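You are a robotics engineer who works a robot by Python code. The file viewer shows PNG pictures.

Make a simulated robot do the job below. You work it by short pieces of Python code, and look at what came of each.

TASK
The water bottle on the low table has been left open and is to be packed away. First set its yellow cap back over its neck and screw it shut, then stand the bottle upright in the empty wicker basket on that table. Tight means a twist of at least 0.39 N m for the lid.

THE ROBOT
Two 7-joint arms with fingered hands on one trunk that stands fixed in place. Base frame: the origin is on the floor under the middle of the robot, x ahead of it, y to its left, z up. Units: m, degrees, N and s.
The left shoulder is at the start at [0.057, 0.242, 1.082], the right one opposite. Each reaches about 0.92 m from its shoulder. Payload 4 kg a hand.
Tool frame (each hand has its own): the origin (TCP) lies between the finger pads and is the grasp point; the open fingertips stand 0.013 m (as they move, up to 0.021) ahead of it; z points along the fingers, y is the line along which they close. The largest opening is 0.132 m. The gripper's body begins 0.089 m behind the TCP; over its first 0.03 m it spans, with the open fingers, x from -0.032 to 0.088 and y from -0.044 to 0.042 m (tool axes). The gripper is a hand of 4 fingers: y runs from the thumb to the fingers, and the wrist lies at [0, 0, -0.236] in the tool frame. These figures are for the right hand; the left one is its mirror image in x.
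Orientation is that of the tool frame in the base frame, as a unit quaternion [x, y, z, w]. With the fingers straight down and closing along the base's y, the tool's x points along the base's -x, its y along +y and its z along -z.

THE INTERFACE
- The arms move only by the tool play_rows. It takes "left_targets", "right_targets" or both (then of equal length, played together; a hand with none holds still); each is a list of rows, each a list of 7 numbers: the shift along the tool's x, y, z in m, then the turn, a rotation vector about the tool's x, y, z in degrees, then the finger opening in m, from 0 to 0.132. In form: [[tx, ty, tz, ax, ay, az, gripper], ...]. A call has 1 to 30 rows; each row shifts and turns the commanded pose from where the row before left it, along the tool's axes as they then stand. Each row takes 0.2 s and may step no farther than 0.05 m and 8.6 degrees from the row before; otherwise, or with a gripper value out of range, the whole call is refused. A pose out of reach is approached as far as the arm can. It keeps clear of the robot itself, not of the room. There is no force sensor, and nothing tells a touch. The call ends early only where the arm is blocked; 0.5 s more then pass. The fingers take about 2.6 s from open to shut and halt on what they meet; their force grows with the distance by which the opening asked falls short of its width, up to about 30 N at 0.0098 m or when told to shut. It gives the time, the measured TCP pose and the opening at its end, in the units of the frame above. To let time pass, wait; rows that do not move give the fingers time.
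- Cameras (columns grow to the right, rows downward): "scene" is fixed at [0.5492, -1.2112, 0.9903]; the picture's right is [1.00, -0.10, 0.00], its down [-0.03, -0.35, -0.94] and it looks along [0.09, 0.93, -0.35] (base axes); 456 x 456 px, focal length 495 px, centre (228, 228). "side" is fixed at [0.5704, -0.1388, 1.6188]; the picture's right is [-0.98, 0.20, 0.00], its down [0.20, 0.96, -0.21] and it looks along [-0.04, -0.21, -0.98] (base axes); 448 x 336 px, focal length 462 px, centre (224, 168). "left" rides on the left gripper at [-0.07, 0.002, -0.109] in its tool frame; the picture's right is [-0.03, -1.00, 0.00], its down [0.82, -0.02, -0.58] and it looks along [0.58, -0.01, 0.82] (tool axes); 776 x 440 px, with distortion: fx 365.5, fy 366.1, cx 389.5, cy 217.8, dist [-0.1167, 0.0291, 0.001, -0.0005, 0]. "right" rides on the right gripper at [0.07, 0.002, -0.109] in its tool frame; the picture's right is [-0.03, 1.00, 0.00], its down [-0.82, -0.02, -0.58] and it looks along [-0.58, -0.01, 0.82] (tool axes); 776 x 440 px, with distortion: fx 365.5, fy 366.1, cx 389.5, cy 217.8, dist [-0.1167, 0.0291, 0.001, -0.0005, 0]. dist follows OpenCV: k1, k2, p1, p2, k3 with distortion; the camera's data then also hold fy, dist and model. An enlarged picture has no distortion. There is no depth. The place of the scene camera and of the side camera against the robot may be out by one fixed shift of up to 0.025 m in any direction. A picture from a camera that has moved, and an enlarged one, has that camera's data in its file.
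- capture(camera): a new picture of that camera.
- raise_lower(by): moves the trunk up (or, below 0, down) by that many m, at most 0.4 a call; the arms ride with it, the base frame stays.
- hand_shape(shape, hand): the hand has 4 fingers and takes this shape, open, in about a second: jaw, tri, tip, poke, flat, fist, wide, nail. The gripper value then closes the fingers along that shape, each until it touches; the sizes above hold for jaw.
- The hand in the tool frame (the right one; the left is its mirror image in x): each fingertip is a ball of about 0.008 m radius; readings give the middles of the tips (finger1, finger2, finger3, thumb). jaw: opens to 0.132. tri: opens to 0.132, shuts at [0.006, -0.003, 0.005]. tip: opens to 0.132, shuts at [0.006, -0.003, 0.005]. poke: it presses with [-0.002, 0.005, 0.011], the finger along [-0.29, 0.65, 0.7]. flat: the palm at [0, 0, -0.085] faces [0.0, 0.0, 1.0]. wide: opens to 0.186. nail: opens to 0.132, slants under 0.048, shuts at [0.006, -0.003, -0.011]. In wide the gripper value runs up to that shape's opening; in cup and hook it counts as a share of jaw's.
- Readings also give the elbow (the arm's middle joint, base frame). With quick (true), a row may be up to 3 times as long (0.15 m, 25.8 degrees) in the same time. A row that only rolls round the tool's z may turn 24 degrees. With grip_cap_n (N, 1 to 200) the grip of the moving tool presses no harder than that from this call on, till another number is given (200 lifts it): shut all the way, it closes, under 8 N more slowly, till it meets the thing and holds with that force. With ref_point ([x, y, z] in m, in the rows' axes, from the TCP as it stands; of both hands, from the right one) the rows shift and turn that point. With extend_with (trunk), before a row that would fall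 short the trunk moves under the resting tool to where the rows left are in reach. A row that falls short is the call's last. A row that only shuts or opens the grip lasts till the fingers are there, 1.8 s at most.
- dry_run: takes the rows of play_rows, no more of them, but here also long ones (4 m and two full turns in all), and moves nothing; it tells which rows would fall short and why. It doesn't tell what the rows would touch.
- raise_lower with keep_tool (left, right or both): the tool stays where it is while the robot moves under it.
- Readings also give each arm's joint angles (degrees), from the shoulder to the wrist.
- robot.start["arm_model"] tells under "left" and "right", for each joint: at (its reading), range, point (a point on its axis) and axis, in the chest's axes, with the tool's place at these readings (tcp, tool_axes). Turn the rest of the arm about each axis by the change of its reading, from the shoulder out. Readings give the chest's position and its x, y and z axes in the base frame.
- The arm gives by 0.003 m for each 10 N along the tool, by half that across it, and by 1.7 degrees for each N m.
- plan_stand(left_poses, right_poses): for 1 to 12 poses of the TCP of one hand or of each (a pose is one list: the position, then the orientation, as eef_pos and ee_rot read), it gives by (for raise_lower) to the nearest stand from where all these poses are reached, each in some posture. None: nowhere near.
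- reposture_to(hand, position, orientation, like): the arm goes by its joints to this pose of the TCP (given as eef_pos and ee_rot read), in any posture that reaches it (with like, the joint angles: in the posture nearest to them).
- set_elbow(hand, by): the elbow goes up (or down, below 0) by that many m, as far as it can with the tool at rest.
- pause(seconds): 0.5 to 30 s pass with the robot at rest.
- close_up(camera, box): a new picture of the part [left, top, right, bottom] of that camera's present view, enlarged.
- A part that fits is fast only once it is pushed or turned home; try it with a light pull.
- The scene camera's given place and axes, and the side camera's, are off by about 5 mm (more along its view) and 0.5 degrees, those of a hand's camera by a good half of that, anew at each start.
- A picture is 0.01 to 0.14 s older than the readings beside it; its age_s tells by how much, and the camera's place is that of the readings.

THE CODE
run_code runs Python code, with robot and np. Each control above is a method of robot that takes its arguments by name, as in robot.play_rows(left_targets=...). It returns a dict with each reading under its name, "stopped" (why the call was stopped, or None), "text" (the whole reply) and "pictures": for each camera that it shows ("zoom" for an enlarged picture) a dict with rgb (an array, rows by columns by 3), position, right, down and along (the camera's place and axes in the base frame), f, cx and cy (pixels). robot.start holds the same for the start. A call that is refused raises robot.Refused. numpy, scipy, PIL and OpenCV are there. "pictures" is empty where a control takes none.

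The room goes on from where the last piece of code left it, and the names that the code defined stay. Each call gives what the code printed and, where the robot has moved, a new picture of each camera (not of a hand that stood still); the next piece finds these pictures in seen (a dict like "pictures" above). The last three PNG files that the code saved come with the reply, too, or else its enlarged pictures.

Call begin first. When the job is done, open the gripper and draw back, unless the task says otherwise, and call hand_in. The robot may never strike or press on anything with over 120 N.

Request:
begin()

```text
The code runs in /workdir/runs/start0.
clock: 0.0
left_eef_pos: [0.4704, 0.0161, 0.931]
left_ee_rot: [0.002, 1.0, -0.001, 0.0]
left_gripper_width: 0.1322
left_shape: jaw
left_fingertips: [[-0.0187, 0.0737, 0.0048], [0.018, 0.0747, 0.0052], [0.0175, -0.074, 0.0045], [-0.0183, -0.0741, 0.005]]
left_joint angles: [87.7, 14.7, -63.4, 100.9, 83.9, -115.1, 172.3]
left_elbow: [0.4038, 0.3082, 1.0302]
right_eef_pos: [0.3464, -0.317, 0.9489]
right_ee_rot: [-0.001, 1.0, -0.002, 0.002]
right_gripper_width: 0.1318
right_shape: jaw
right_fingertips: [[0.0184, 0.0735, 0.0045], [-0.0183, 0.0743, 0.0056], [-0.0171, -0.0742, 0.0052], [0.0183, -0.0741, 0.0049]]
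right_joint angles: [71.2, 69.7, -37.6, 135.2, 103.1, -115.3, -25.9]
right_elbow: [0.1953, -0.5677, 1.0395]
trunk travel left (down, up): [-0.311, 0.445]
chest position: [0.0357, 0.0018, 1.0845]
chest axes: [[0.9899, 0.0002, -0.1418], [-0.0003, 1.0, -0.0004], [0.1418, 0.0005, 0.9899]]
at 0 s; pictures: scene, right, left, side
```

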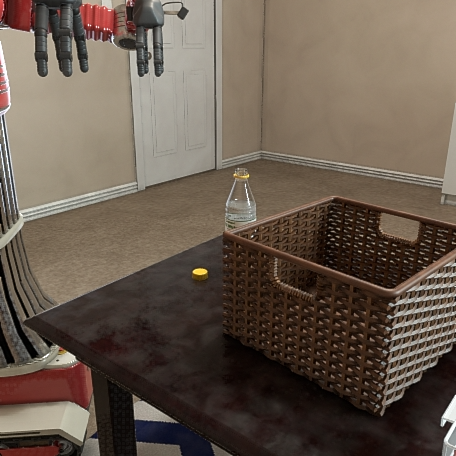

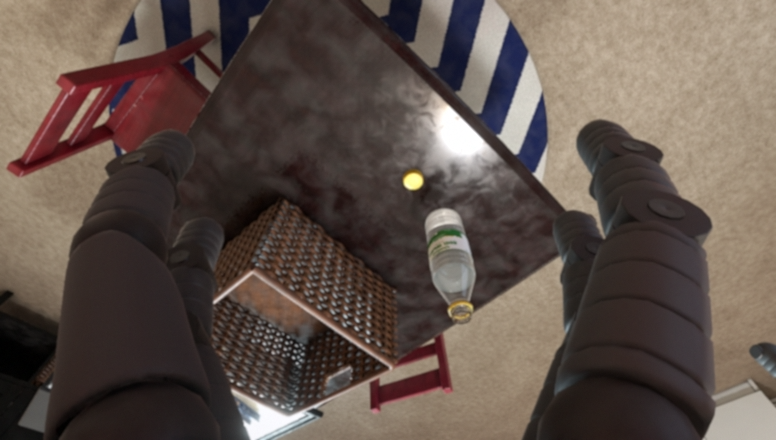

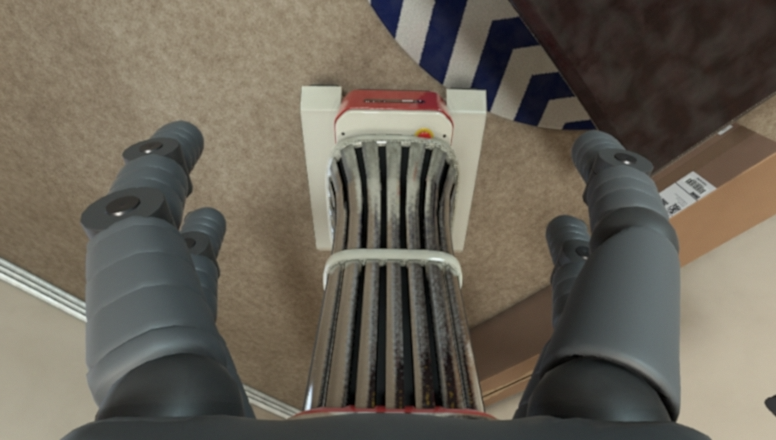

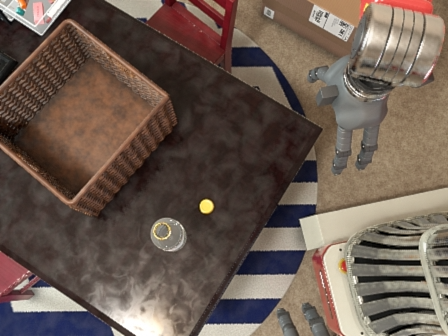

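```python
import numpy as np, cv2, json
from PIL import Image
S=robot.start
print(S.keys())
for k,v in S['pictures'].items():
    print(k,{a:b for a,b in v.items() if a!='rgb'})
print(json.dumps(S['arm_model'],default=lambda o:np.array(o).tolist()))
z1=robot.close_up(camera='scene',box=[170,150,290,290])
z2=robot.close_up(camera='side',box=[130,180,230,270])
z3=robot.close_up(camera='right',box=[370,150,520,340])
print(z3['text'])
print({a:b for a,b in z3['pictures']['zoom'].items() if a!='rgb'})
```

```text
dict_keys(['stopped', 'text', 'clock', 'left_eef_pos', 'left_ee_rot', 'left_gripper_width', 'left_shape', 'left_fingertips', 'left_joint angles', 'left_elbow', 'right_eef_pos', 'right_ee_rot', 'right_gripper_width', 'right_shape', 'right_fingertips', 'right_joint angles', 'right_elbow', 'trunk travel left (down, up)', 'chest position', 'chest axes', 'pictures', 'arm_model'])
scene {'position': array([ 0.5492, -1.2112,  0.9903]), 'right': array([ 0.9951, -0.0988,  0.    ]), 'down': array([-0.0344, -0.3459, -0.9376]), 'along': array([ 0.0927,  0.933 , -0.3477]), 'f': 495.3, 'cx': 228.0, 'cy': 228.0, 'age_s': 0.101}
right {'position': array([ 0.2752, -0.3151,  1.0561]), 'right': array([ 2.340e-02,  9.997e-01, -4.000e-04]), 'down': array([ 0.816 , -0.0189,  0.5777]), 'along': array([ 0.5775, -0.0138, -0.8163]), 'f': 365.5, 'cx': 389.5, 'cy': 217.8, 'fy': 366.1, 'dist': array([-0.1167,  0.0291,  0.001 , -0.0005,  0.    ]), 'model': 'radial', 'age_s': 0.027}
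left {'position': array([0.5409, 0.0187, 1.0399]), 'right': array([ 2.350e-02, -9.997e-01,  8.000e-04]), 'down': array([-0.8158, -0.0186,  0.578 ]), 'along': array([-0.5779, -0.0142, -0.816 ]), 'f': 365.5, 'cx': 389.5, 'cy': 217.8, 'fy': 366.1, 'dist': array([-0.1167,  0.0291,  0.001 , -0.0005,  0.    ]), 'model': 'radial', 'age_s': 0.036}
side {'position': array([ 0.5704, -0.1388,  1.6188]), 'right': array([-0.9798,  0.1998,  0.    ]), 'down': array([ 0.1953,  0.9577, -0.2113]), 'along': array([-0.0422, -0.207 , -0.9774]), 'f': 461.6, 'cx': 224.0, 'cy': 168.0, 'age_s': 0.107}
{"left": {"at": [87.75, 14.72, -63.38, 100.9, 83.92, -115.14, 172.27], "range": [[-66.0, 170.0], [-23.0, 147.0], [-147.0, 147.0], [2.0, 144.0], [-164.0, 164.0], [-115.0, 115.0], [-172.0, 172.0]], "point": [[0.022, 0.1699, 0.0017], [0.022, 0.2419, 0.0017], [0.1245, 0.2689, -0.0025], [0.3713, 0.3051, 0.0011], [0.4081, 0.214, 0.0481], [0.421, 0.0149, 0.1452], [0.4287, 0.0149, 0.0908]], "axis": [[0.0001, -1.0, -0.0004], [0.0414, -0.0004, 0.9991], [-0.9663, -0.2541, 0.0399], [0.0768, -0.433, -0.8981], [-0.0584, 0.8973, -0.4376], [-0.9816, -0.1314, -0.1385], [-0.1398, 0.0002, 0.9902]], "slides": [false, false, false, false, false, false, false], "tcp": [0.4541, 0.0148, -0.0888], "tool_axes": [[-0.9902, 0.0031, -0.1398], [0.0031, 1.0, 0.0002], [0.1398, -0.0002, -0.9902]]}, "right": {"at": [71.19, 69.71, -37.56, 135.19, 103.12, -115.28, -25.89], "range": [[-66.0, 170.0], [-23.0, 147.0], [-147.0, 147.0], [2.0, 144.0], [-164.0, 164.0], [-115.0, 115.0], [-172.0, 172.0]], "point": [[0.022, -0.1709, 0.0015], [0.022, -0.2429, 0.0015], [0.0568, -0.3424, -0.0105], [0.1626, -0.568, -0.021], [0.2216, -0.4987, 0.0388], [0.2948, -0.318, 0.1448], [0.3026, -0.318, 0.0904]], "axis": [[0.0001, -1.0, -0.0004], [-0.3244, 0.0004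, -0.9459], [0.328, -0.9379, -0.1129], [-0.5056, -0.2752, 0.8177], [0.3297, 0.8142, 0.4779], [0.8913, -0.4354, 0.1268], [0.1407, -0.0003, -0.99]], "slides": [false, false, false, false, false, false, false], "tcp": [0.3281, -0.3181, -0.0891], "tool_axes": [[-0.99, -0.0015, -0.1407], [-0.0014, 1.0, -0.0005], [0.1407, -0.0003, -0.99]]}}
2.28 times; it has an f, cx and cy of its own
{'position': array([ 0.2752, -0.3151,  1.0561]), 'right': array([ 2.340e-02,  9.997e-01, -4.000e-04]), 'down': array([ 0.816 , -0.0189,  0.5777]), 'along': array([ 0.5775, -0.0138, -0.8163]), 'f': 831.8, 'cx': 257.6, 'cy': 157.1, 'age_s': 0.027}
at 0 s; pictures: 002_zoom.png, 003_zoom.png, 004_zoom.png
```

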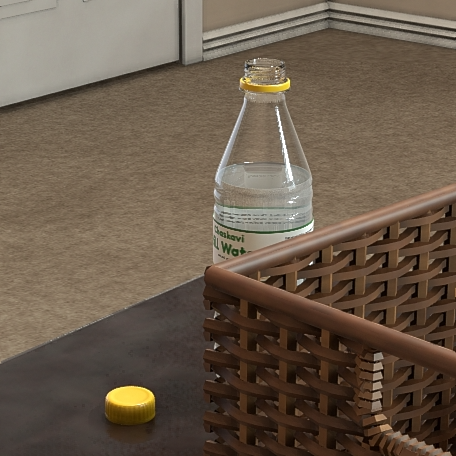

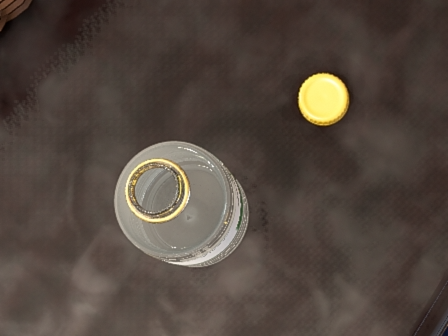

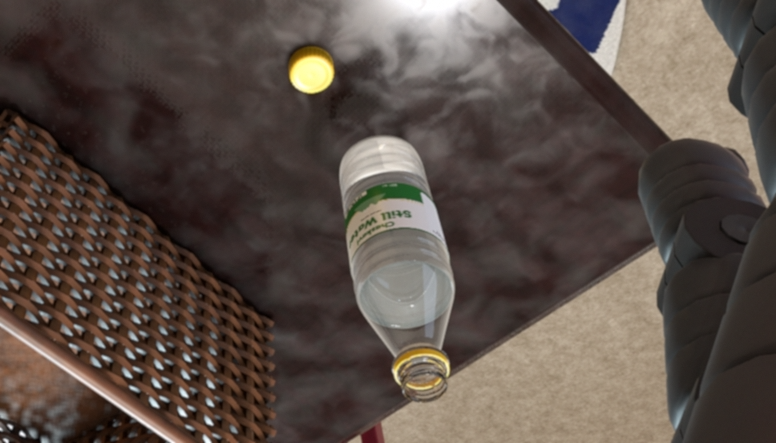

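```python
from scipy.spatial.transform import Rotation as Rot
np.set_printoptions(precision=4,suppress=True,linewidth=150)
def ray(p,u,v):
    if 'dist' in p and p['dist'] is not None:
        K=np.array([[p['f'],0,p['cx']],[0,p.get('fy',p['f']),p['cy']],[0,0,1]])
        x,y=cv2.undistortPointsIter(np.array([[[u,v]]],float),K,np.array(p['dist'],float),None,None,(3,100,1e-9))[0,0]
    else:
        x=(u-p['cx'])/p['f']; y=(v-p['cy'])/p.get('fy',p['f'])
    d=np.array(p['right'])*x+np.array(p['down'])*y+np.array(p['along'])
    return np.array(p['position'],float),d/np.linalg.norm(d)
def proj(p,X):
    d=np.array(X,float)-p['position']
    c=np.stack([d@p['right'],d@p['down'],d@p['along']],-1)
    x=c[...,0]/c[...,2];y=c[...,1]/c[...,2]
    if 'dist' in p and p['dist'] is not None:
        k1,k2,p1,p2,k3=p['dist'];r2=x*x+y*y
        s=1+k1*r2+k2*r2**2+k3*r2**3
        x,y=x*s+2*p1*x*y+p2*(r2+2*x*x),y*s+p1*(r2+2*y*y)+2*p2*x*y
    return np.stack([p['cx']+p['f']*x,p['cy']+p.get('fy',p['f'])*y],-1)
def tri(*rs):
    A=np.zeros((3,3));b=np.zeros(3)
    for o,d in rs:
        M=np.eye(3)-np.outer(d,d);A+=M;b+=M@o
    X=np.linalg.solve(A,b)
    return X,[float(np.linalg.norm((np.eye(3)-np.outer(d,d))@(X-o))) for o,d in rs]
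def onz(r,z):
    o,d=r;return o+d*(z-o[2])/d[2]
Z1=z1['pictures']['zoom'];Z2=z2['pictures']['zoom'];Z3=z3['pictures']['zoom']
print('cap',tri(ray(Z1,130,396),ray(Z2,323,98),ray(Z3,311,73)))
print('cap',tri(ray(Z1,130,396),ray(Z2,323,98)))
print('neck',tri(ray(Z1,265,64),ray(Z2,156,190),ray(Z3,424,382)))
print('neck',tri(ray(Z1,265,64),ray(Z2,156,190)))
P=S['pictures']
print('table corner',tri(ray(P['scene'],24,321),ray(P['side'],322,128)))
print('basket top corner A',tri(ray(P['scene'],224,232),ray(P['side'],72,205),ray(P['right'],395,367)))
print('basket top corner B',tri(ray(P['scene'],391,294),ray(P['side'],168,95),ray(P['right'],253,270)))
print('basket top corner C',tri(ray(P['scene'],335,197),ray(P['right'],290,415)))
for n in P: Image.fromarray(P[n]['rgb']).save('s_%s.png'%n) if False else None
z4=robot.close_up(camera='side',box=[0,0,230,230])
z5=robot.close_up(camera='scene',box=[200,170,456,430])
```

```text
cap (array([ 0.5781, -0.2833,  0.5446]), [0.007648807040367692, 0.004540805276421019, 0.01093640638371459])
cap (array([ 0.5827, -0.2839,  0.5511]), [0.0004042702543584101, 0.00040427025435820933])
neck (array([ 0.6702, -0.2275,  0.743 ]), [0.008031720402091115, 0.002019824303628437, 0.009108421511831853])
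neck (array([ 0.6726, -0.2283,  0.75  ]), [0.0016499646304056054, 0.001649964630405728])
table corner (array([ 0.2676, -0.419 ,  0.5336]), [0.0005146112626388693, 0.0005146112626388374])
basket top corner A (array([ 0.7412, -0.3215,  0.7151]), [0.12784567927703697, 0.09474669842292319, 0.04067367873581337])
basket top corner B (array([ 0.7215, -0.5747,  0.621 ]), [0.13040692043487984, 0.10619973616223921, 0.030690904591457426])
basket top corner C (array([ 0.8012, -0.4777,  0.7819]), [0.02040171742996214, 0.020401717429962146])
at 0 s; pictures: 005_zoom.png, 006_zoom.png
```

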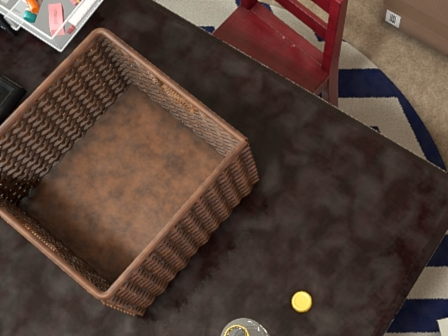

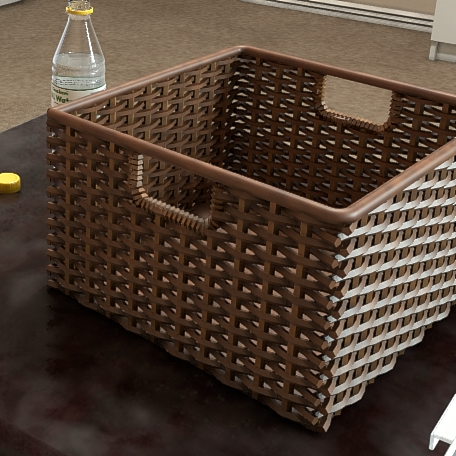

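```python
print('A',tri(ray(P['scene'],224,232),ray(P['side'],168,95)), tri(ray(P['scene'],224,232),ray(P['side'],168,95),ray(P['right'],253,270)))
print('B',tri(ray(P['scene'],335,197),ray(P['side'],72,205)), tri(ray(P['scene'],335,197),ray(P['side'],72,205),ray(P['right'],395,367)))
print('C',tri(ray(P['scene'],391,294),ray(P['side'],70,19)))
print('Abot',tri(ray(P['scene'],224,333),ray(P['side'],177,123)))
print('Bbot',onz(ray(P['side'],97,216),0.535))
for uv in [(322,128),(194,334),(98,0),(0,245),(130,336)]:
    print(uv,onz(ray(P['side'],*uv),0.535))
for uv in [(566,215),(560,252),(340,0),(220,80),(400,357)]:
    print(uv,onz(ray(P['right'],*uv),0.525))
```

```text
A (array([ 0.6137, -0.5031,  0.7201]), [0.000301515224733981, 0.00030151522473396714]) (array([ 0.6102, -0.5038,  0.7137]), [0.007082093192732015, 0.004473562634172558, 0.010064517269290077])
B (array([ 0.8429, -0.3181,  0.713 ]), [0.0027598491859040764, 0.0027598491859037975]) (array([ 0.8419, -0.3184,  0.7078]), [0.007068029648802837, 0.0001978827654447326, 0.006919472182551673])
C (array([ 0.79  , -0.7168,  0.7169]), [0.00029040249933271704, 0.00029040249933264526])
Abot (array([ 0.6135, -0.5007,  0.5391]), [0.0003923768361537584, 0.0003923768361539418])
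Bbot [ 0.839  -0.3149  0.535 ]
(322, 128) [ 0.2685 -0.4186  0.535 ]
(194, 334) [ 0.6648 -0.0108  0.535 ]
(98, 0) [ 0.756  -0.8731  0.535 ]
(0, 245) [ 1.069  -0.2931  0.535 ]
(130, 336) [ 0.8052 -0.0351  0.535 ]
(566, 215) [ 0.6519 -0.0028  0.525 ]
(560, 252) [0.7405 0.0083 0.525 ]
(340, 0) [ 0.3051 -0.3799  0.525 ]
(220, 80) [ 0.4002 -0.5644  0.525 ]
(400, 357) [ 1.0752 -0.3078  0.525 ]
at 0 s; pictures: none, as the robot has not moved
```

```python
def Rdown(yaw):  # fingers down; yaw 0: tool y = +y
    return Rot.from_euler('z',yaw,degrees=True)*Rot.from_quat([0,1,0,0])
def Rside(az,pitch=0,camup=True,hand='left'):
    z=np.array([np.cos(np.radians(az))*np.cos(np.radians(pitch)),np.sin(np.radians(az))*np.cos(np.radians(pitch)),-np.sin(np.radians(pitch))])
    up=np.array([0,0,1.])-z*z[2];up/=np.linalg.norm(up)
    x=-up if (hand=='left')==camup else up
    y=np.cross(z,x)
    return Rot.from_matrix(np.stack([x,y,z],1))
def pose(p,R): return [float(a) for a in p]+[float(a) for a in R.as_quat()]
for az in (-30,-45,-60,-75):
  for pit in (0,15):
    r=robot.plan_stand(left_poses=[pose([0.67,-0.228,0.62],Rside(az,pit))],right_poses=[pose([0.67,-0.228,0.75],Rdown(0))])
    print(az,pit,r['text'])
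r=robot.plan_stand(right_poses=[pose([0.58,-0.284,0.54],Rdown(0)),pose([0.67,-0.228,0.75],Rdown(0)),pose([0.67,-0.228,0.85],Rdown(0))]);print(r['text'])
r=robot.plan_stand(right_poses=[pose([0.67,-0.228,0.97],Rdown(0)),pose([0.78,-0.51,0.97],Rdown(0)),pose([0.78,-0.51,0.75],Rdown(0))]);print(r['text'])
r=robot.plan_stand(right_poses=[pose([0.78,-0.51,0.97],Rdown(0))]);print(r['text'])
r=robot.plan_stand(right_poses=[pose([0.78,-0.51,0.75],Rdown(0))]);print(r['text'])
```

```text
-30 0 by: -0.3
-30 15 by: -0.3
-45 0 by: -0.3
-45 15 by: -0.3
-60 0 by: -0.3
-60 15 by: -0.3
-75 0 by: -0.3
-75 15 by: -0.3
by: -0.2
by: None
by: None
by: None
at 0 s; pictures: scene, side
```

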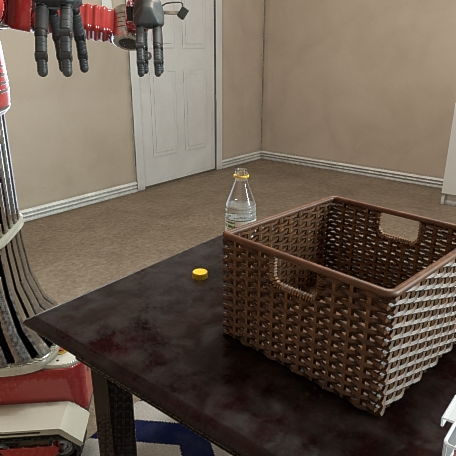

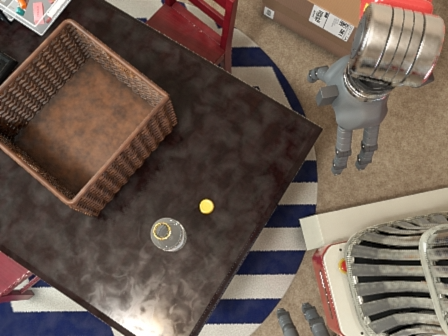

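```python
print('chair back top1',tri(ray(P['right'],60,82),ray(P['side'],228,0)))
print('chair leg',tri(ray(P['right'],212,35),ray(P['side'],228,72)))
last=dict(S)
CMD={h:[np.array(S[h+'_eef_pos'],float),Rot.from_quat(S[h+'_ee_rot']),0.132] for h in('left','right')}
def upd(r):
    global last
    if 'right_eef_pos' in r: last=r
    return r
def meas(h): return np.array(last[h+'_eef_pos'],float),Rot.from_quat(last[h+'_ee_rot'])
def sync(h):
    p,R=meas(h);CMD[h][0]=p;CMD[h][1]=R
def st(*hs):
    for h in hs or ('left','right'):
        p,R=meas(h)
        print(h,'p',p,'err',p-CMD[h][0],'roterr',(R*CMD[h][1].inv()).as_rotvec(degrees=True),'w',last[h+'_gripper_width'],'q',last[h+'_joint angles'],'elb',last[h+'_elbow'])
    print('t',last['clock'],'stopped',last['stopped'],'chest',last.get('chest position'),last.get('trunk travel left (down, up)'))
def mkrows(p0,R0,p1,R1,g,step=0.03,ang=7,n=None):
    rv=(R0.inv()*R1).as_rotvec(degrees=True);d=np.array(p1,float)-p0
    if n is None: n=int(max(1,np.ceil(np.linalg.norm(d)/step-1e-6),np.ceil(np.linalg.norm(rv)/ang-1e-6)))
    rows=[];R=R0
    for i in range(n):
        rows.append([float(a) for a in R.inv().apply(d/n)]+[float(a) for a in rv/n]+[float(g)])
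        R=R*Rot.from_rotvec(rv/n,degrees=True)
    return rows
def play(h,rows,**kw):
    for i in range(0,len(rows),30):
        ch=rows[i:i+30]
        r=upd(robot.play_rows(**{h+'_targets':ch},**kw))
        for w in ch:
            CMD[h][0]=CMD[h][0]+CMD[h][1].apply(w[:3]);CMD[h][1]=CMD[h][1]*Rot.from_rotvec(w[3:6],degrees=True);CMD[h][2]=w[6]
        if r['stopped']:
            print('STOPPED',r['stopped']);print(r['text']);sync(h);return r
    return r
def go(h,p=None,R=None,g=None,step=0.03,ang=7,**kw):
    p0,R0,g0=CMD[h]
    return play(h,mkrows(p0,R0,p0 if p is None else p,R0 if R is None else R,g0 if g is None else g,step,ang),**kw)
def dry(h,wps,step=0.04):
    p0,R0,g0=CMD[h];rows=[]
    for p,R in wps:
        rows+=mkrows(p0,R0,p,R,g0,n=1);p0=np.array(p,float);R0=R
    r=robot.dry_run(**{h+'_targets':rows});print(r['text']);return r
r=upd(robot.raise_lower(by=-0.2));print(r['text']);sync('left');sync('right')
```

```text
chair back top1 (array([ 0.4048, -0.8607,  0.4664]), [0.014327767528675216, 0.014327767528675449])
chair leg (array([ 0.408 , -0.8518, -0.068 ]), [0.016546914541309552, 0.016546914541309687])
clock: 3.0
left_eef_pos: [0.4832, 0.0165, 0.6313]
left_ee_rot: [0.003, 0.993, -0.003, -0.121]
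left_gripper_width: 0.1322
left_shape: jaw
left_fingertips: [[-0.0187, 0.0737, 0.0048], [0.018, 0.0747, 0.0052], [0.0175, -0.074, 0.0045], [-0.0183, -0.0741, 0.005]]
left_joint angles: [88.1, 14.9, -63.3, 101.4, 83.9, -115.0, 172.4]
left_elbow: [0.4396, 0.3064, 0.7453]
right_eef_pos: [0.3506, -0.318, 0.7378]
right_ee_rot: [-0.001, 1.0, 0.002, -0.022]
right_gripper_width: 0.1318
right_shape: jaw
right_fingertips: [[0.0184, 0.0735, 0.0045], [-0.0183, 0.0743, 0.0056], [-0.0171, -0.0742, 0.0052], [0.0183, -0.0741, 0.0049]]
right_joint angles: [75.1, 74.4, -25.8, 143.7, 109.8, -114.6, -21.6]
right_elbow: [0.218, -0.5801, 0.8342]
trunk travel left (down, up): [-0.111, 0.645]
chest position: [0.1001, 0.0009, 0.885]
chest axes: [[0.9226, 0.0001, -0.3858], [-0.0002, 1.0, -0.0003], [0.3858, 0.0004, 0.9226]]
the left hand was carried 0.012 m aside
at 3 s; pictures: scene, right, left, side
```

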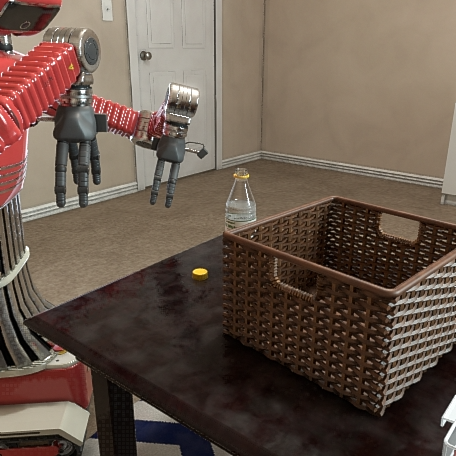

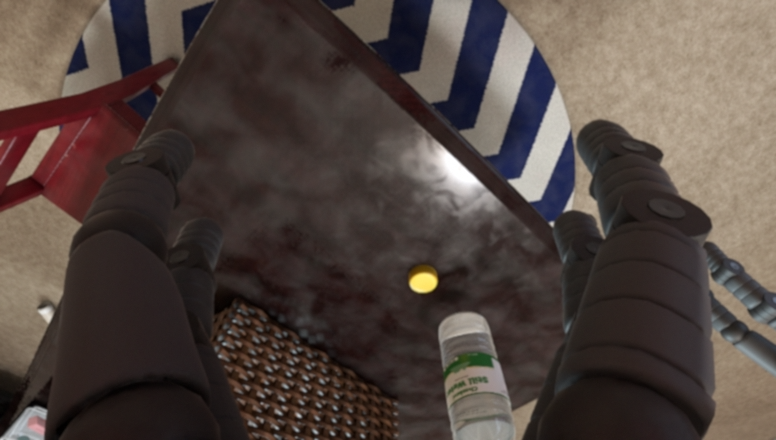

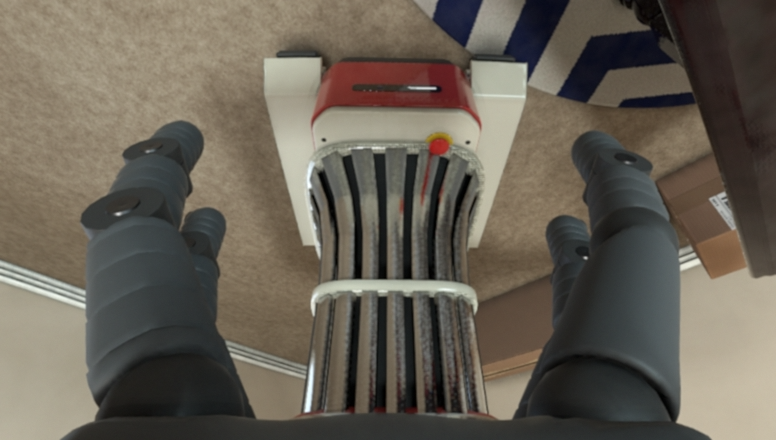

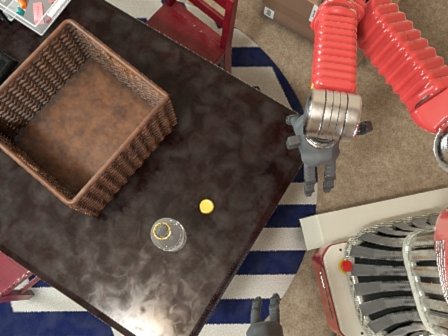

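```python
from scipy.optimize import least_squares
AM=S['arm_model']
def chest(r=None):
    r=r or last
    return np.array(r['chest position']),np.array(r['chest axes']).T
def fk(h,q,ch=None):
    m=AM[h];c,C=ch or chest()
    R=np.eye(3);t=np.zeros(3);pts=[]
    for i in range(7):
        a=np.array(m['axis'][i]);a=a/np.linalg.norm(a);p=np.array(m['point'][i])
        pts.append(c+C@(R@p+t))
        Ri=Rot.from_rotvec(a*np.radians(q[i]-m['at'][i])).as_matrix()
        t=t+R@(p-Ri@p);R=R@Ri
    return c+C@(R@np.array(m['tcp'])+t),Rot.from_matrix(C@R@np.array(m['tool_axes']).T),pts
for h in('left','right'):
    p,R,pts=fk(h,last[h+'_joint angles']);print(p,R.as_quat(),pts[3],pts[1])
def ik(h,p,R,q0,ch=None,w=1e-4):
    lo,hi=np.array(AM[h]['range']).T
    q0=np.clip(q0,lo+.01,hi-.01)
    def f(q):
        a,B,_=fk(h,q,ch)
        return np.r_[a-p,0.2*(B*R.inv()).as_rotvec(),w*np.radians(q-q0)]
    s=least_squares(f,q0,bounds=(lo,hi),max_nfev=60)
    return s.x,np.linalg.norm(s.fun[:6])
def chby(by):
    th=np.radians(np.interp(by,[-0.4,-0.2,0],[37.2,22.7,8.15]));x=np.interp(by,[-0.4,-0.2,0],[0.15,0.1001,0.0357])
    return np.array([x,0.001,1.0845+by]),Rot.from_euler('y',th).as_matrix()
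import time;t0=time.time()
for by in(-0.2,-0.25,-0.3):
    ch=chby(by);print('by',by)
    for p in([0.58,-0.284,0.54],[0.67,-0.228,0.745],[0.67,-0.228,0.79]):
        q,e=ik('right',np.array(p),Rdown(0),np.array(last['right_joint angles']),ch);print('  R',p,q.round(0),round(e,4),fk('right',q,ch)[2][3])
    for az in(-30,-45,-60):
      for pit in (0,20):
        q,e=ik('left',np.array([0.67,-0.228,0.62]),Rside(az,pit),np.array([60,0,-30,60,0,0,0.]),ch);print('  L',az,pit,q.round(0),round(e,4),fk('left',q,ch)[2][3])
print(time.time()-t0)
```

```text
[0.4856 0.0158 0.631 ] [ 0.0023  0.9925 -0.0024 -0.1222] [0.4437 0.3072 0.7448] [0.121  0.2428 0.878 ]
[ 0.3533 -0.3172  0.7374] [-0.0013  0.9997  0.001  -0.0224] [ 0.2235 -0.5789  0.8338] [ 0.121 -0.242  0.878]
by -0.2
  R [0.58, -0.284, 0.54] [  72.   48.  -51.  103.   66. -101.  -46.] 0.0 [ 0.3277 -0.487   0.7251]
  R [0.67, -0.228, 0.745] [ 105.   33.  -59.   81.   78. -115.  -47.] 0.0 [ 0.4319 -0.4107  0.8493]
  R [0.67, -0.228, 0.79] [ 113.   33.  -64.   78.   84. -115.  -47.] 0.0 [ 0.4332 -0.4101  0.8912]
  L -30 0 [ 34. -23. -35.  81. -38. -15. 115.] 0.0 [0.2092 0.0886 0.5703]
  L -30 20 [ 42. -23. -39.  87. -20. -47. 104.] 0.0 [0.2503 0.0889 0.5851]
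  L -45 0 [ 37. -21. -28.  83.  36. -21.  45.] 0.0 [0.2254 0.1054 0.5674]
  L -45 20 [ 42. -23. -29.  88.   8. -48.  73.] 0.0 [0.254  0.093  0.5846]
  L -60 0 [ 47. -11. -32.  78.  68. -29.  29.] 0.0 [0.2837 0.1594 0.5734]
  L -60 20 [ 49. -19. -26.  84.  32. -54.  55.] 0.0 [0.2906 0.1179 0.5919]
by -0.25
  R [0.58, -0.284, 0.54] [  80.   50.  -50.  108.   71. -106.  -43.] 0.0 [ 0.3434 -0.4958  0.6949]
  R [0.67, -0.228, 0.745] [ 118.   34.  -65.   80.   87. -115.  -44.] 0.0 [ 0.4404 -0.4182  0.8451]
  R [0.67, -0.228, 0.79] [ 126.   34.  -71.   76.   92. -115.  -45.] 0.0 [ 0.4378 -0.413   0.8872]
  L -30 0 [ 39. -22. -39.  90. -32. -25. 111.] 0.0 [0.2274 0.0919 0.5192]
  L -30 20 [ 49. -22. -41.  93. -18. -57. 106.] 0.0 [0.279  0.0894 0.5414]
  L -45 0 [ 41. -21. -31.  91.  22. -27.  61.] 0.0 [0.2389 0.1041 0.5172]
  L -45 20 [ 52. -18. -36.  94.   6. -55.  86.] 0.0 [0.2972 0.1151 0.5387]
  L -60 0 [ 51. -10. -34.  87.  54. -32.  47.] 0.0 [0.3006 0.1638 0.5235]
  L -60 20 [ 54. -19. -27.  90.  29. -60.  62.] 0.0 [0.3102 0.1128 0.5475]
by -0.3
  R [0.58, -0.284, 0.54] [  87.   50.  -46.  111.   75. -113.  -40.] 0.0 [ 0.3614 -0.4972  0.657 ]
  R [0.67, -0.228, 0.745] [ 131.   35.  -72.   79.   95. -115.  -44.] 0.0 [ 0.4444 -0.4203  0.8412]
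  R [0.67, -0.228, 0.79] [ 139.   33.  -79.   73.  100. -115.  -46.] 0.0 [ 0.4378 -0.4101  0.8834]
  L -30 0 [ 45. -23. -41.  96. -29. -34. 107.] 0.0 [0.2474 0.0863 0.4734]
  L -30 20 [ 60. -20. -46.  97. -15. -66. 111.] 0.0 [0.3276 0.1    0.5062]
  L -45 0 [ 46. -21. -33.  98.  13. -34.  72.] 0.0 [0.261  0.1022 0.4705]
  L -45 20 [ 59. -20. -37.  99.   5. -63.  89.] 0.0 [0.3238 0.1065 0.5004]
  L -60 0 [ 56. -11. -33.  94.  44. -37.  58.] 0.0 [0.3175 0.156  0.4772]
  L -60 20 [ 62. -18. -29.  95.  27. -66.  70.] 0.0 [0.342  0.1167 0.5081]
1.6728777885437012
at 3 s; pictures: none, as the robot has not moved
```

```python
V=[]
def snap(cam='right'):
    p=robot.capture(camera=cam)['pictures'][cam];return p
def zoom(cam,X,half=40,pic=None):
    p=pic or snap(cam)
    u,v=proj(p,X);H,W=p['rgb'].shape[:2]
    hw=half*W/H
    l=int(np.clip(u-hw,0,W-2*hw));t=int(np.clip(v-half,0,H-2*half))
    return robot.close_up(camera=cam,box=[l,t,int(l+2*hw),int(t+2*half)])['pictures']['zoom']
V.append(snap())
dry('right',[([0.52,-0.32,0.80],Rdown(30))])
go('right',[0.52,-0.32,0.80],Rdown(30));st('right')
V.append(snap())
```

```text
every row is in reach
right fingertips at the last pose, as now bent (base frame): [[0.468, -0.264, 0.794], [0.499, -0.246, 0.794], [0.573, -0.375, 0.795], [0.542, -0.393, 0.795]]
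right p [ 0.5202 -0.3218  0.8014] err [ 0.0002 -0.0018  0.0014] roterr [-0.3618  0.0217 -0.0929] w 0.1318 q [114.2, 59.9, -63.5, 110.1, 100.6, -115.9, -67.2] elb [0.3194, -0.5336, 0.8931]
t 5.4 stopped None chest [0.1002, 0.0001, 0.882] [-0.111, 0.645]
at 5 s; pictures: scene, right, side
```

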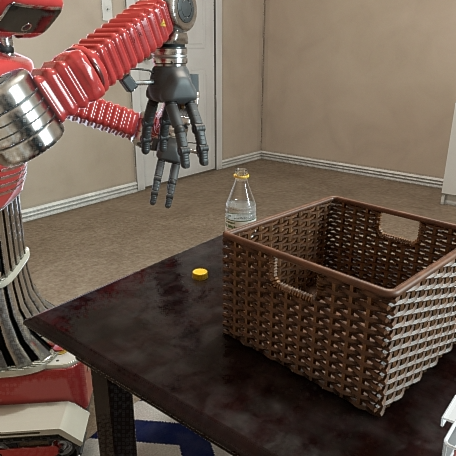

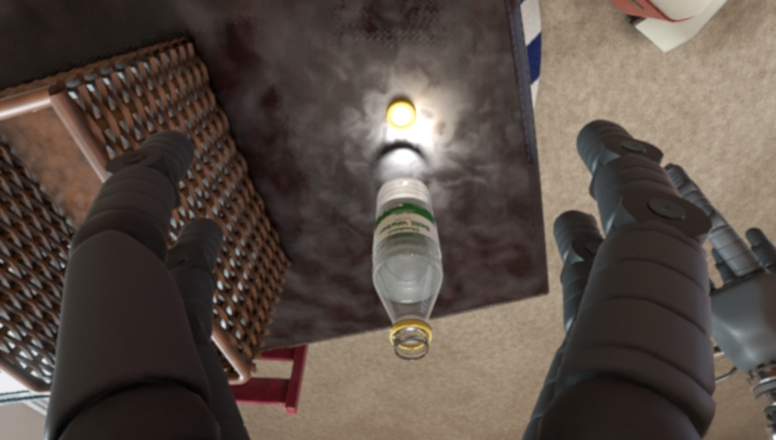

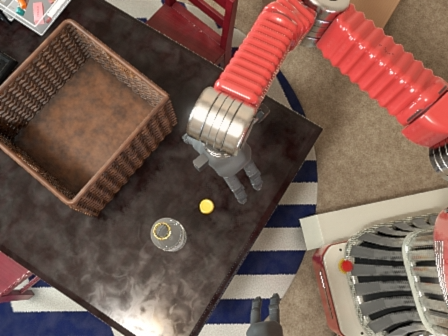

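```python
neck=np.array([0.669,-0.227,0.74]);cap=np.array([0.578,-0.283,0.54])
N=[];N.append(zoom('right',neck,40))
go('right',[0.64,-0.245,0.81],Rdown(30));st('right')
N.append(zoom('right',neck,55))
go('right',[0.668,-0.228,0.80],Rdown(30));st('right')
N.append(zoom('right',neck,60))
```

```text
right p [ 0.6412 -0.2452  0.8098] err [ 0.0012 -0.0002 -0.0002] roterr [-0.4509  0.3539 -0.2036] w 0.1318 q [129.5, 39.8, -87.2, 83.2, 101.2, -105.1, -74.7] elb [0.403, -0.4438, 0.9546]
t 6.9 stopped None chest [0.1002, -0.0001, 0.8819] [-0.111, 0.645]
right p [ 0.6662 -0.2281  0.799 ] err [-0.0018 -0.0001 -0.001 ] roterr [-0.4509  0.3539 -0.2036] w 0.1318 q [128.1, 34.9, -88.5, 76.5, 99.8, -103.3, -77.1] elb [0.4165, -0.4213, 0.9595]
t 7.7 stopped None chest [0.0995, 0.0011, 0.8839] [-0.111, 0.645]
at 8 s; pictures: scene, right, side, 028_zoom.png, 031_zoom.png, 034_zoom.png
```

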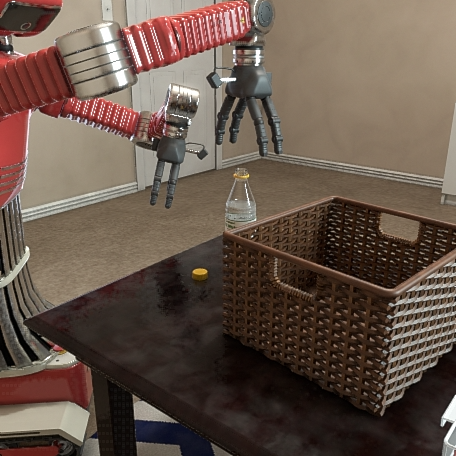

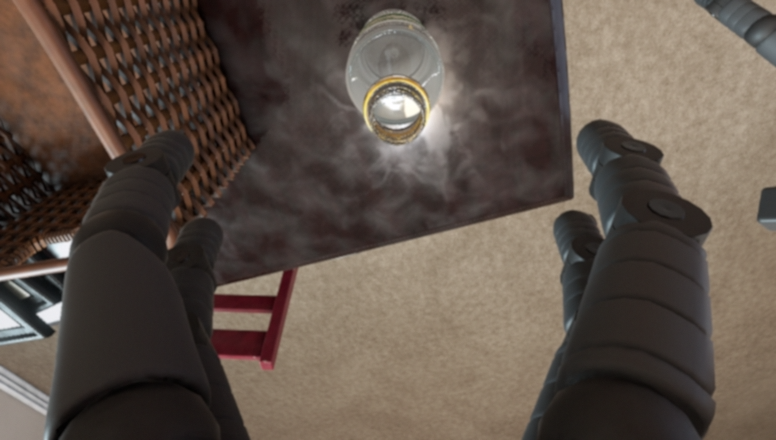

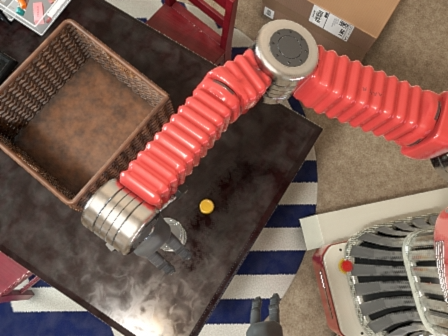

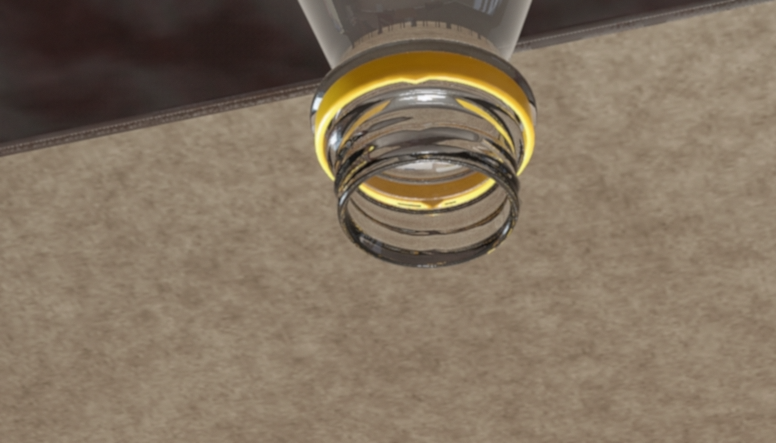

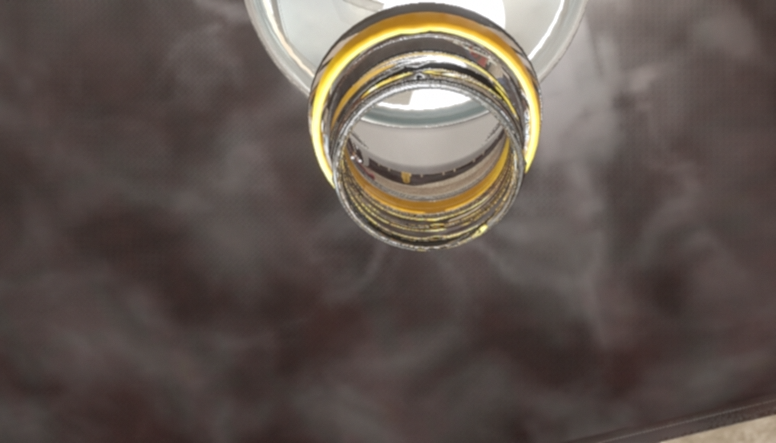

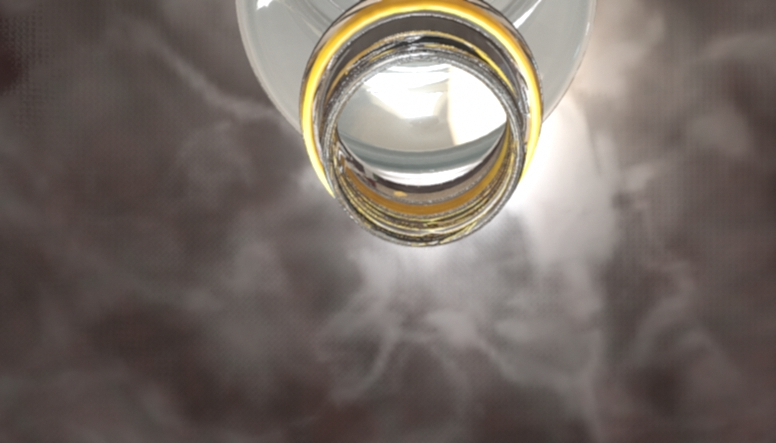

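```python
NU=[(429,210),(428,165),(425.5,149)]
X,e=tri(*[ray(p,*uv) for p,uv in zip(N,NU)]);print(X,e)
for p,w in zip(N,(182,192,201)): print('dia',w/p['f']*((X-p['position'])@p['along']))
neck=X
go('right',[0.668,-0.228,0.80],Rdown(120),ang=15);st('right')
N.append(zoom('right',neck,60))
go('right',[0.668,-0.228,0.80],Rdown(-60),ang=15);st('right')
N.append(zoom('right',neck,60))
go('right',[0.668,-0.228,0.80],Rdown(-150),ang=15);st('right')
N.append(zoom('right',neck,60))
```

```text
[ 0.6542 -0.2293  0.7484] [0.0003161906603889412, 0.00018909524818654715, 0.0004762086418075851]
dia 0.025205316475309544
dia 0.025187270822795912
dia 0.025134005721932542
right p [ 0.6685 -0.2271  0.8009] err [0.0005 0.0009 0.0009] roterr [-0.5533  0.1872  0.155 ] w 0.1318 q [124.5, 34.5, -83.2, 76.0, 96.2, -105.8, -167.3] elb [0.4182, -0.4157, 0.9482]
t 9.4 stopped None chest [0.0998, 0.0015, 0.8868] [-0.111, 0.645]
right p [ 0.6692 -0.2274  0.797 ] err [ 0.0012  0.0006 -0.003 ] roterr [-0.4125 -0.0266  0.0978] w 0.1318 q [131.5, 34.8, -94.6, 76.3, 103.2, -99.8, 12.0] elb [0.4143, -0.4194, 0.9721]
t 12.8 stopped None chest [0.0996, 0.0015, 0.8849] [-0.111, 0.645]
right p [ 0.6693 -0.2271  0.7981] err [ 0.0013  0.0009 -0.0019] roterr [-0.4725 -0.0079 -0.0929] w 0.1318 q [133.1, 34.5, -98.5, 76.2, 105.3, -97.6, 101.4] elb [0.4086, -0.4179, 0.9863]
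t 15.0 stopped None chest [0.0987, -0.0001, 0.8869] [-0.111, 0.645]
at 15 s; pictures: scene, right, side, 038_zoom.png, 041_zoom.png, 044_zoom.png
```

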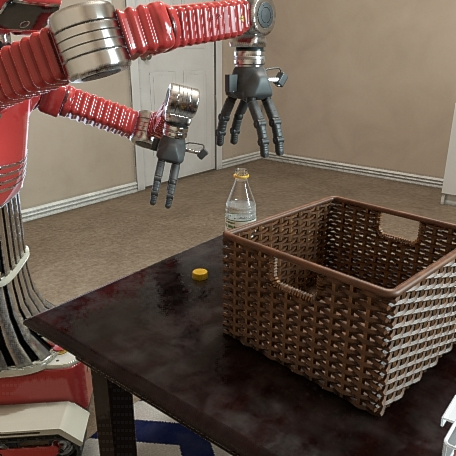

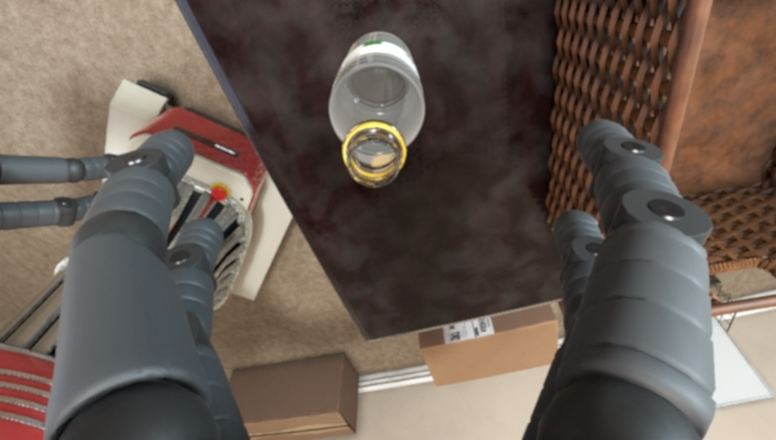

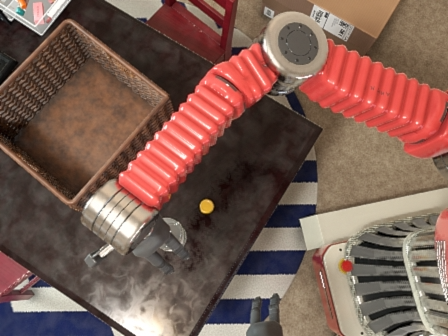

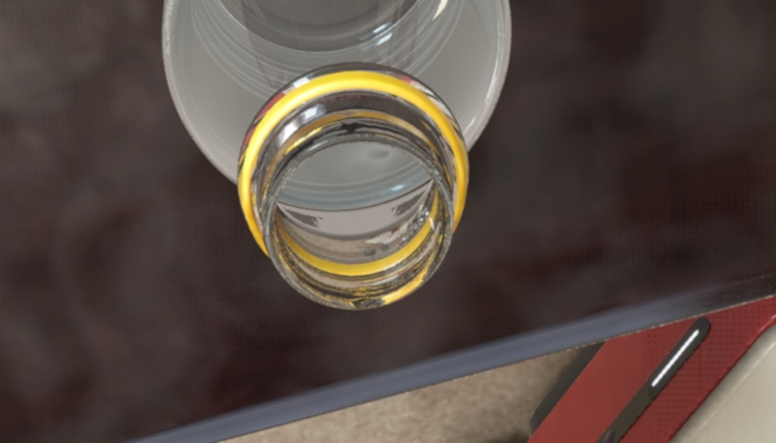

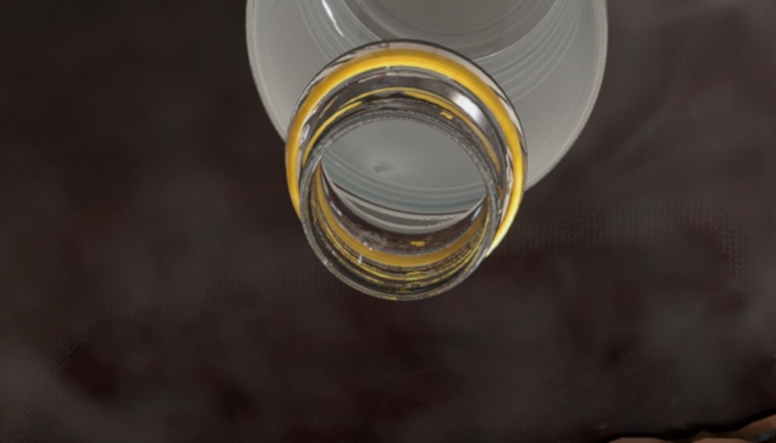

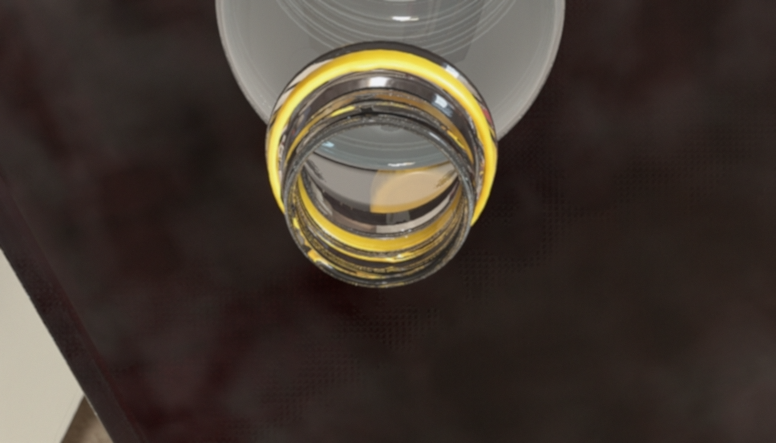

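```python
NU+=[(360.5,221),(399.5,205.5),(379.5,201)];NW=[182,192,201,187,199,191]
print(tri(*[ray(p,*uv) for p,uv in zip(N,NU)]))
def corr(p,c):
    q=dict(p);M=np.stack([p['right'],p['down'],p['along']],1)
    q['position']=p['position']+M@c[:3];M2=M@Rot.from_rotvec(c[3:6],degrees=True).as_matrix()
    q['right'],q['down'],q['along']=M2.T;return q
def f(x):
    res=[]
    for p,uv,w in zip(N,NU,NW):
        q=corr(p,x[4:]);dz=(x[:3]-q['position'])@q['along']
        res+=list((proj(q,x[:3])-uv)*dz/p['f']/0.0004);res.append((w/p['f']*dz-x[3])/0.0002)
    return np.r_[res,x[4:7]/0.002,x[7:]/0.3]
s=least_squares(f,np.r_[neck,0.025,np.zeros(6)],x_scale=[1e-3]*7+[.1]*3);print(s.x,s.fun.round(1))
print(np.sqrt(np.diag(np.linalg.inv(s.jac.T@s.jac))))
CC=s.x[4:];neck=s.x[:3]
go('right',[0.668,-0.228,0.80],Rdown(30),ang=15)
go('right',[0.55,-0.295,0.80],Rdown(30))
go('right',[0.53,-0.305,0.68],Rdown(30),g=0.08);st('right')
C=[zoom('right',[0.565,-0.285,0.545],45)]
```

```text
(array([ 0.6555, -0.2277,  0.7454]), [0.0014494556568360598, 0.0006201466789841296, 0.001310819756920938, 0.0012008765970600611, 0.0017969920131828856, 0.0011342468048191757])
[ 0.6555 -0.2275  0.7478  0.0251  0.0011  0.0017  0.0012  0.097  -0.034   0.1275] [-0.1 -0.3  0.6 -0.5  0.2  0.7  0.8 -0.3  0.5  0.4  0.2 -2.2  0.2  0.8 -0.3 -0.7 -0.4  0.8  0.5  0.9  0.6  0.3 -0.1  0.4]
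[0.0002 0.0002 0.0024 0.0002 0.0008 0.0012 0.0017 0.2511 0.2363 0.1976]
right p [ 0.5301 -0.3052  0.6778] err [ 0.0001 -0.0002 -0.0022] roterr [-0.4429 -0.1187 -0.2036] w 0.0793 q [117.4, 62.9, -90.0, 114.8, 93.5, -93.1, -67.8] elb [0.3073, -0.543, 0.8954]
t 21.1 stopped None chest [0.0982, 0.0004, 0.886] [-0.111, 0.645]
at 21 s; pictures: scene, right, side, 050_zoom.png
```

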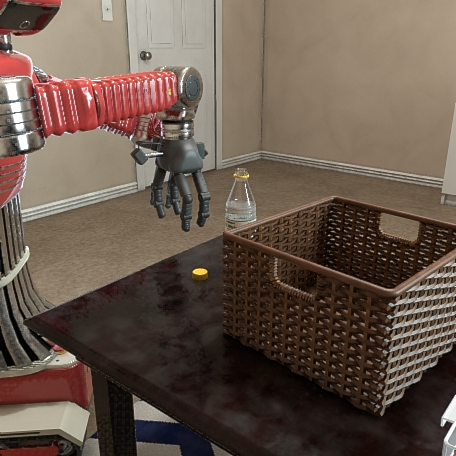

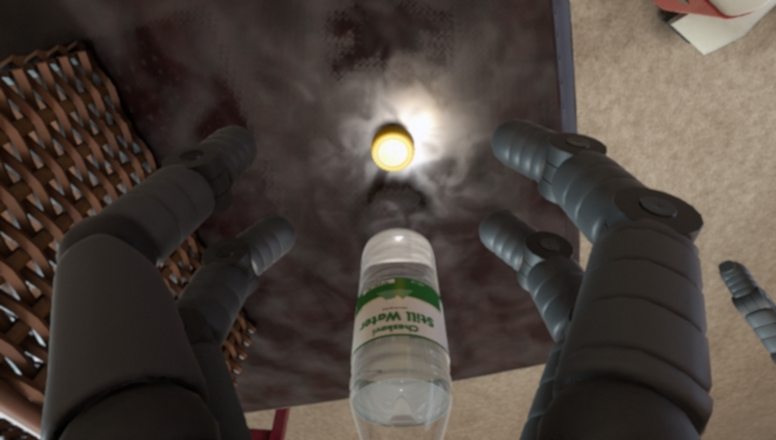

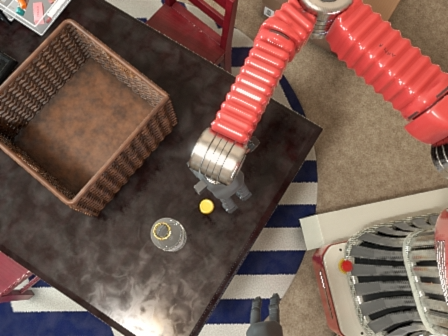

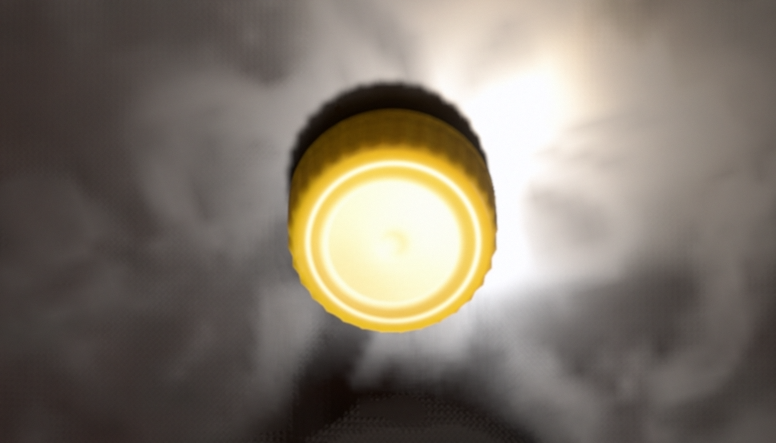

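```python
go('right',[0.48,-0.333,0.60],Rdown(30),g=0.08);st('right')
C.append(zoom('right',[0.565,-0.283,0.545],45))
go('right',[0.565,-0.284,0.59],Rdown(30),g=0.07);st('right')
C.append(zoom('right',[0.565,-0.283,0.545],65))
```

```text
right p [ 0.4806 -0.3337  0.6002] err [ 0.0006 -0.0007  0.0002] roterr [-0.4428 -0.1186 -0.0929] w 0.0809 q [112.3, 72.1, -96.7, 123.8, 85.6, -84.3, -67.9] elb [0.2555, -0.5713, 0.8735]
t 22.4 stopped None chest [0.0993, 0.001, 0.8842] [-0.111, 0.645]
right p [ 0.5657 -0.2832  0.5916] err [0.0007 0.0008 0.0016] roterr [-0.4721 -0.0079 -0.2331] w 0.0697 q [111.7, 55.9, -96.5, 107.5, 87.0, -83.4, -68.0] elb [0.3414, -0.5179, 0.8697]
t 23.7 stopped None chest [0.0991, 0.0007, 0.8842] [-0.111, 0.645]
at 24 s; pictures: scene, right, side, 054_zoom.png, 057_zoom.png
```

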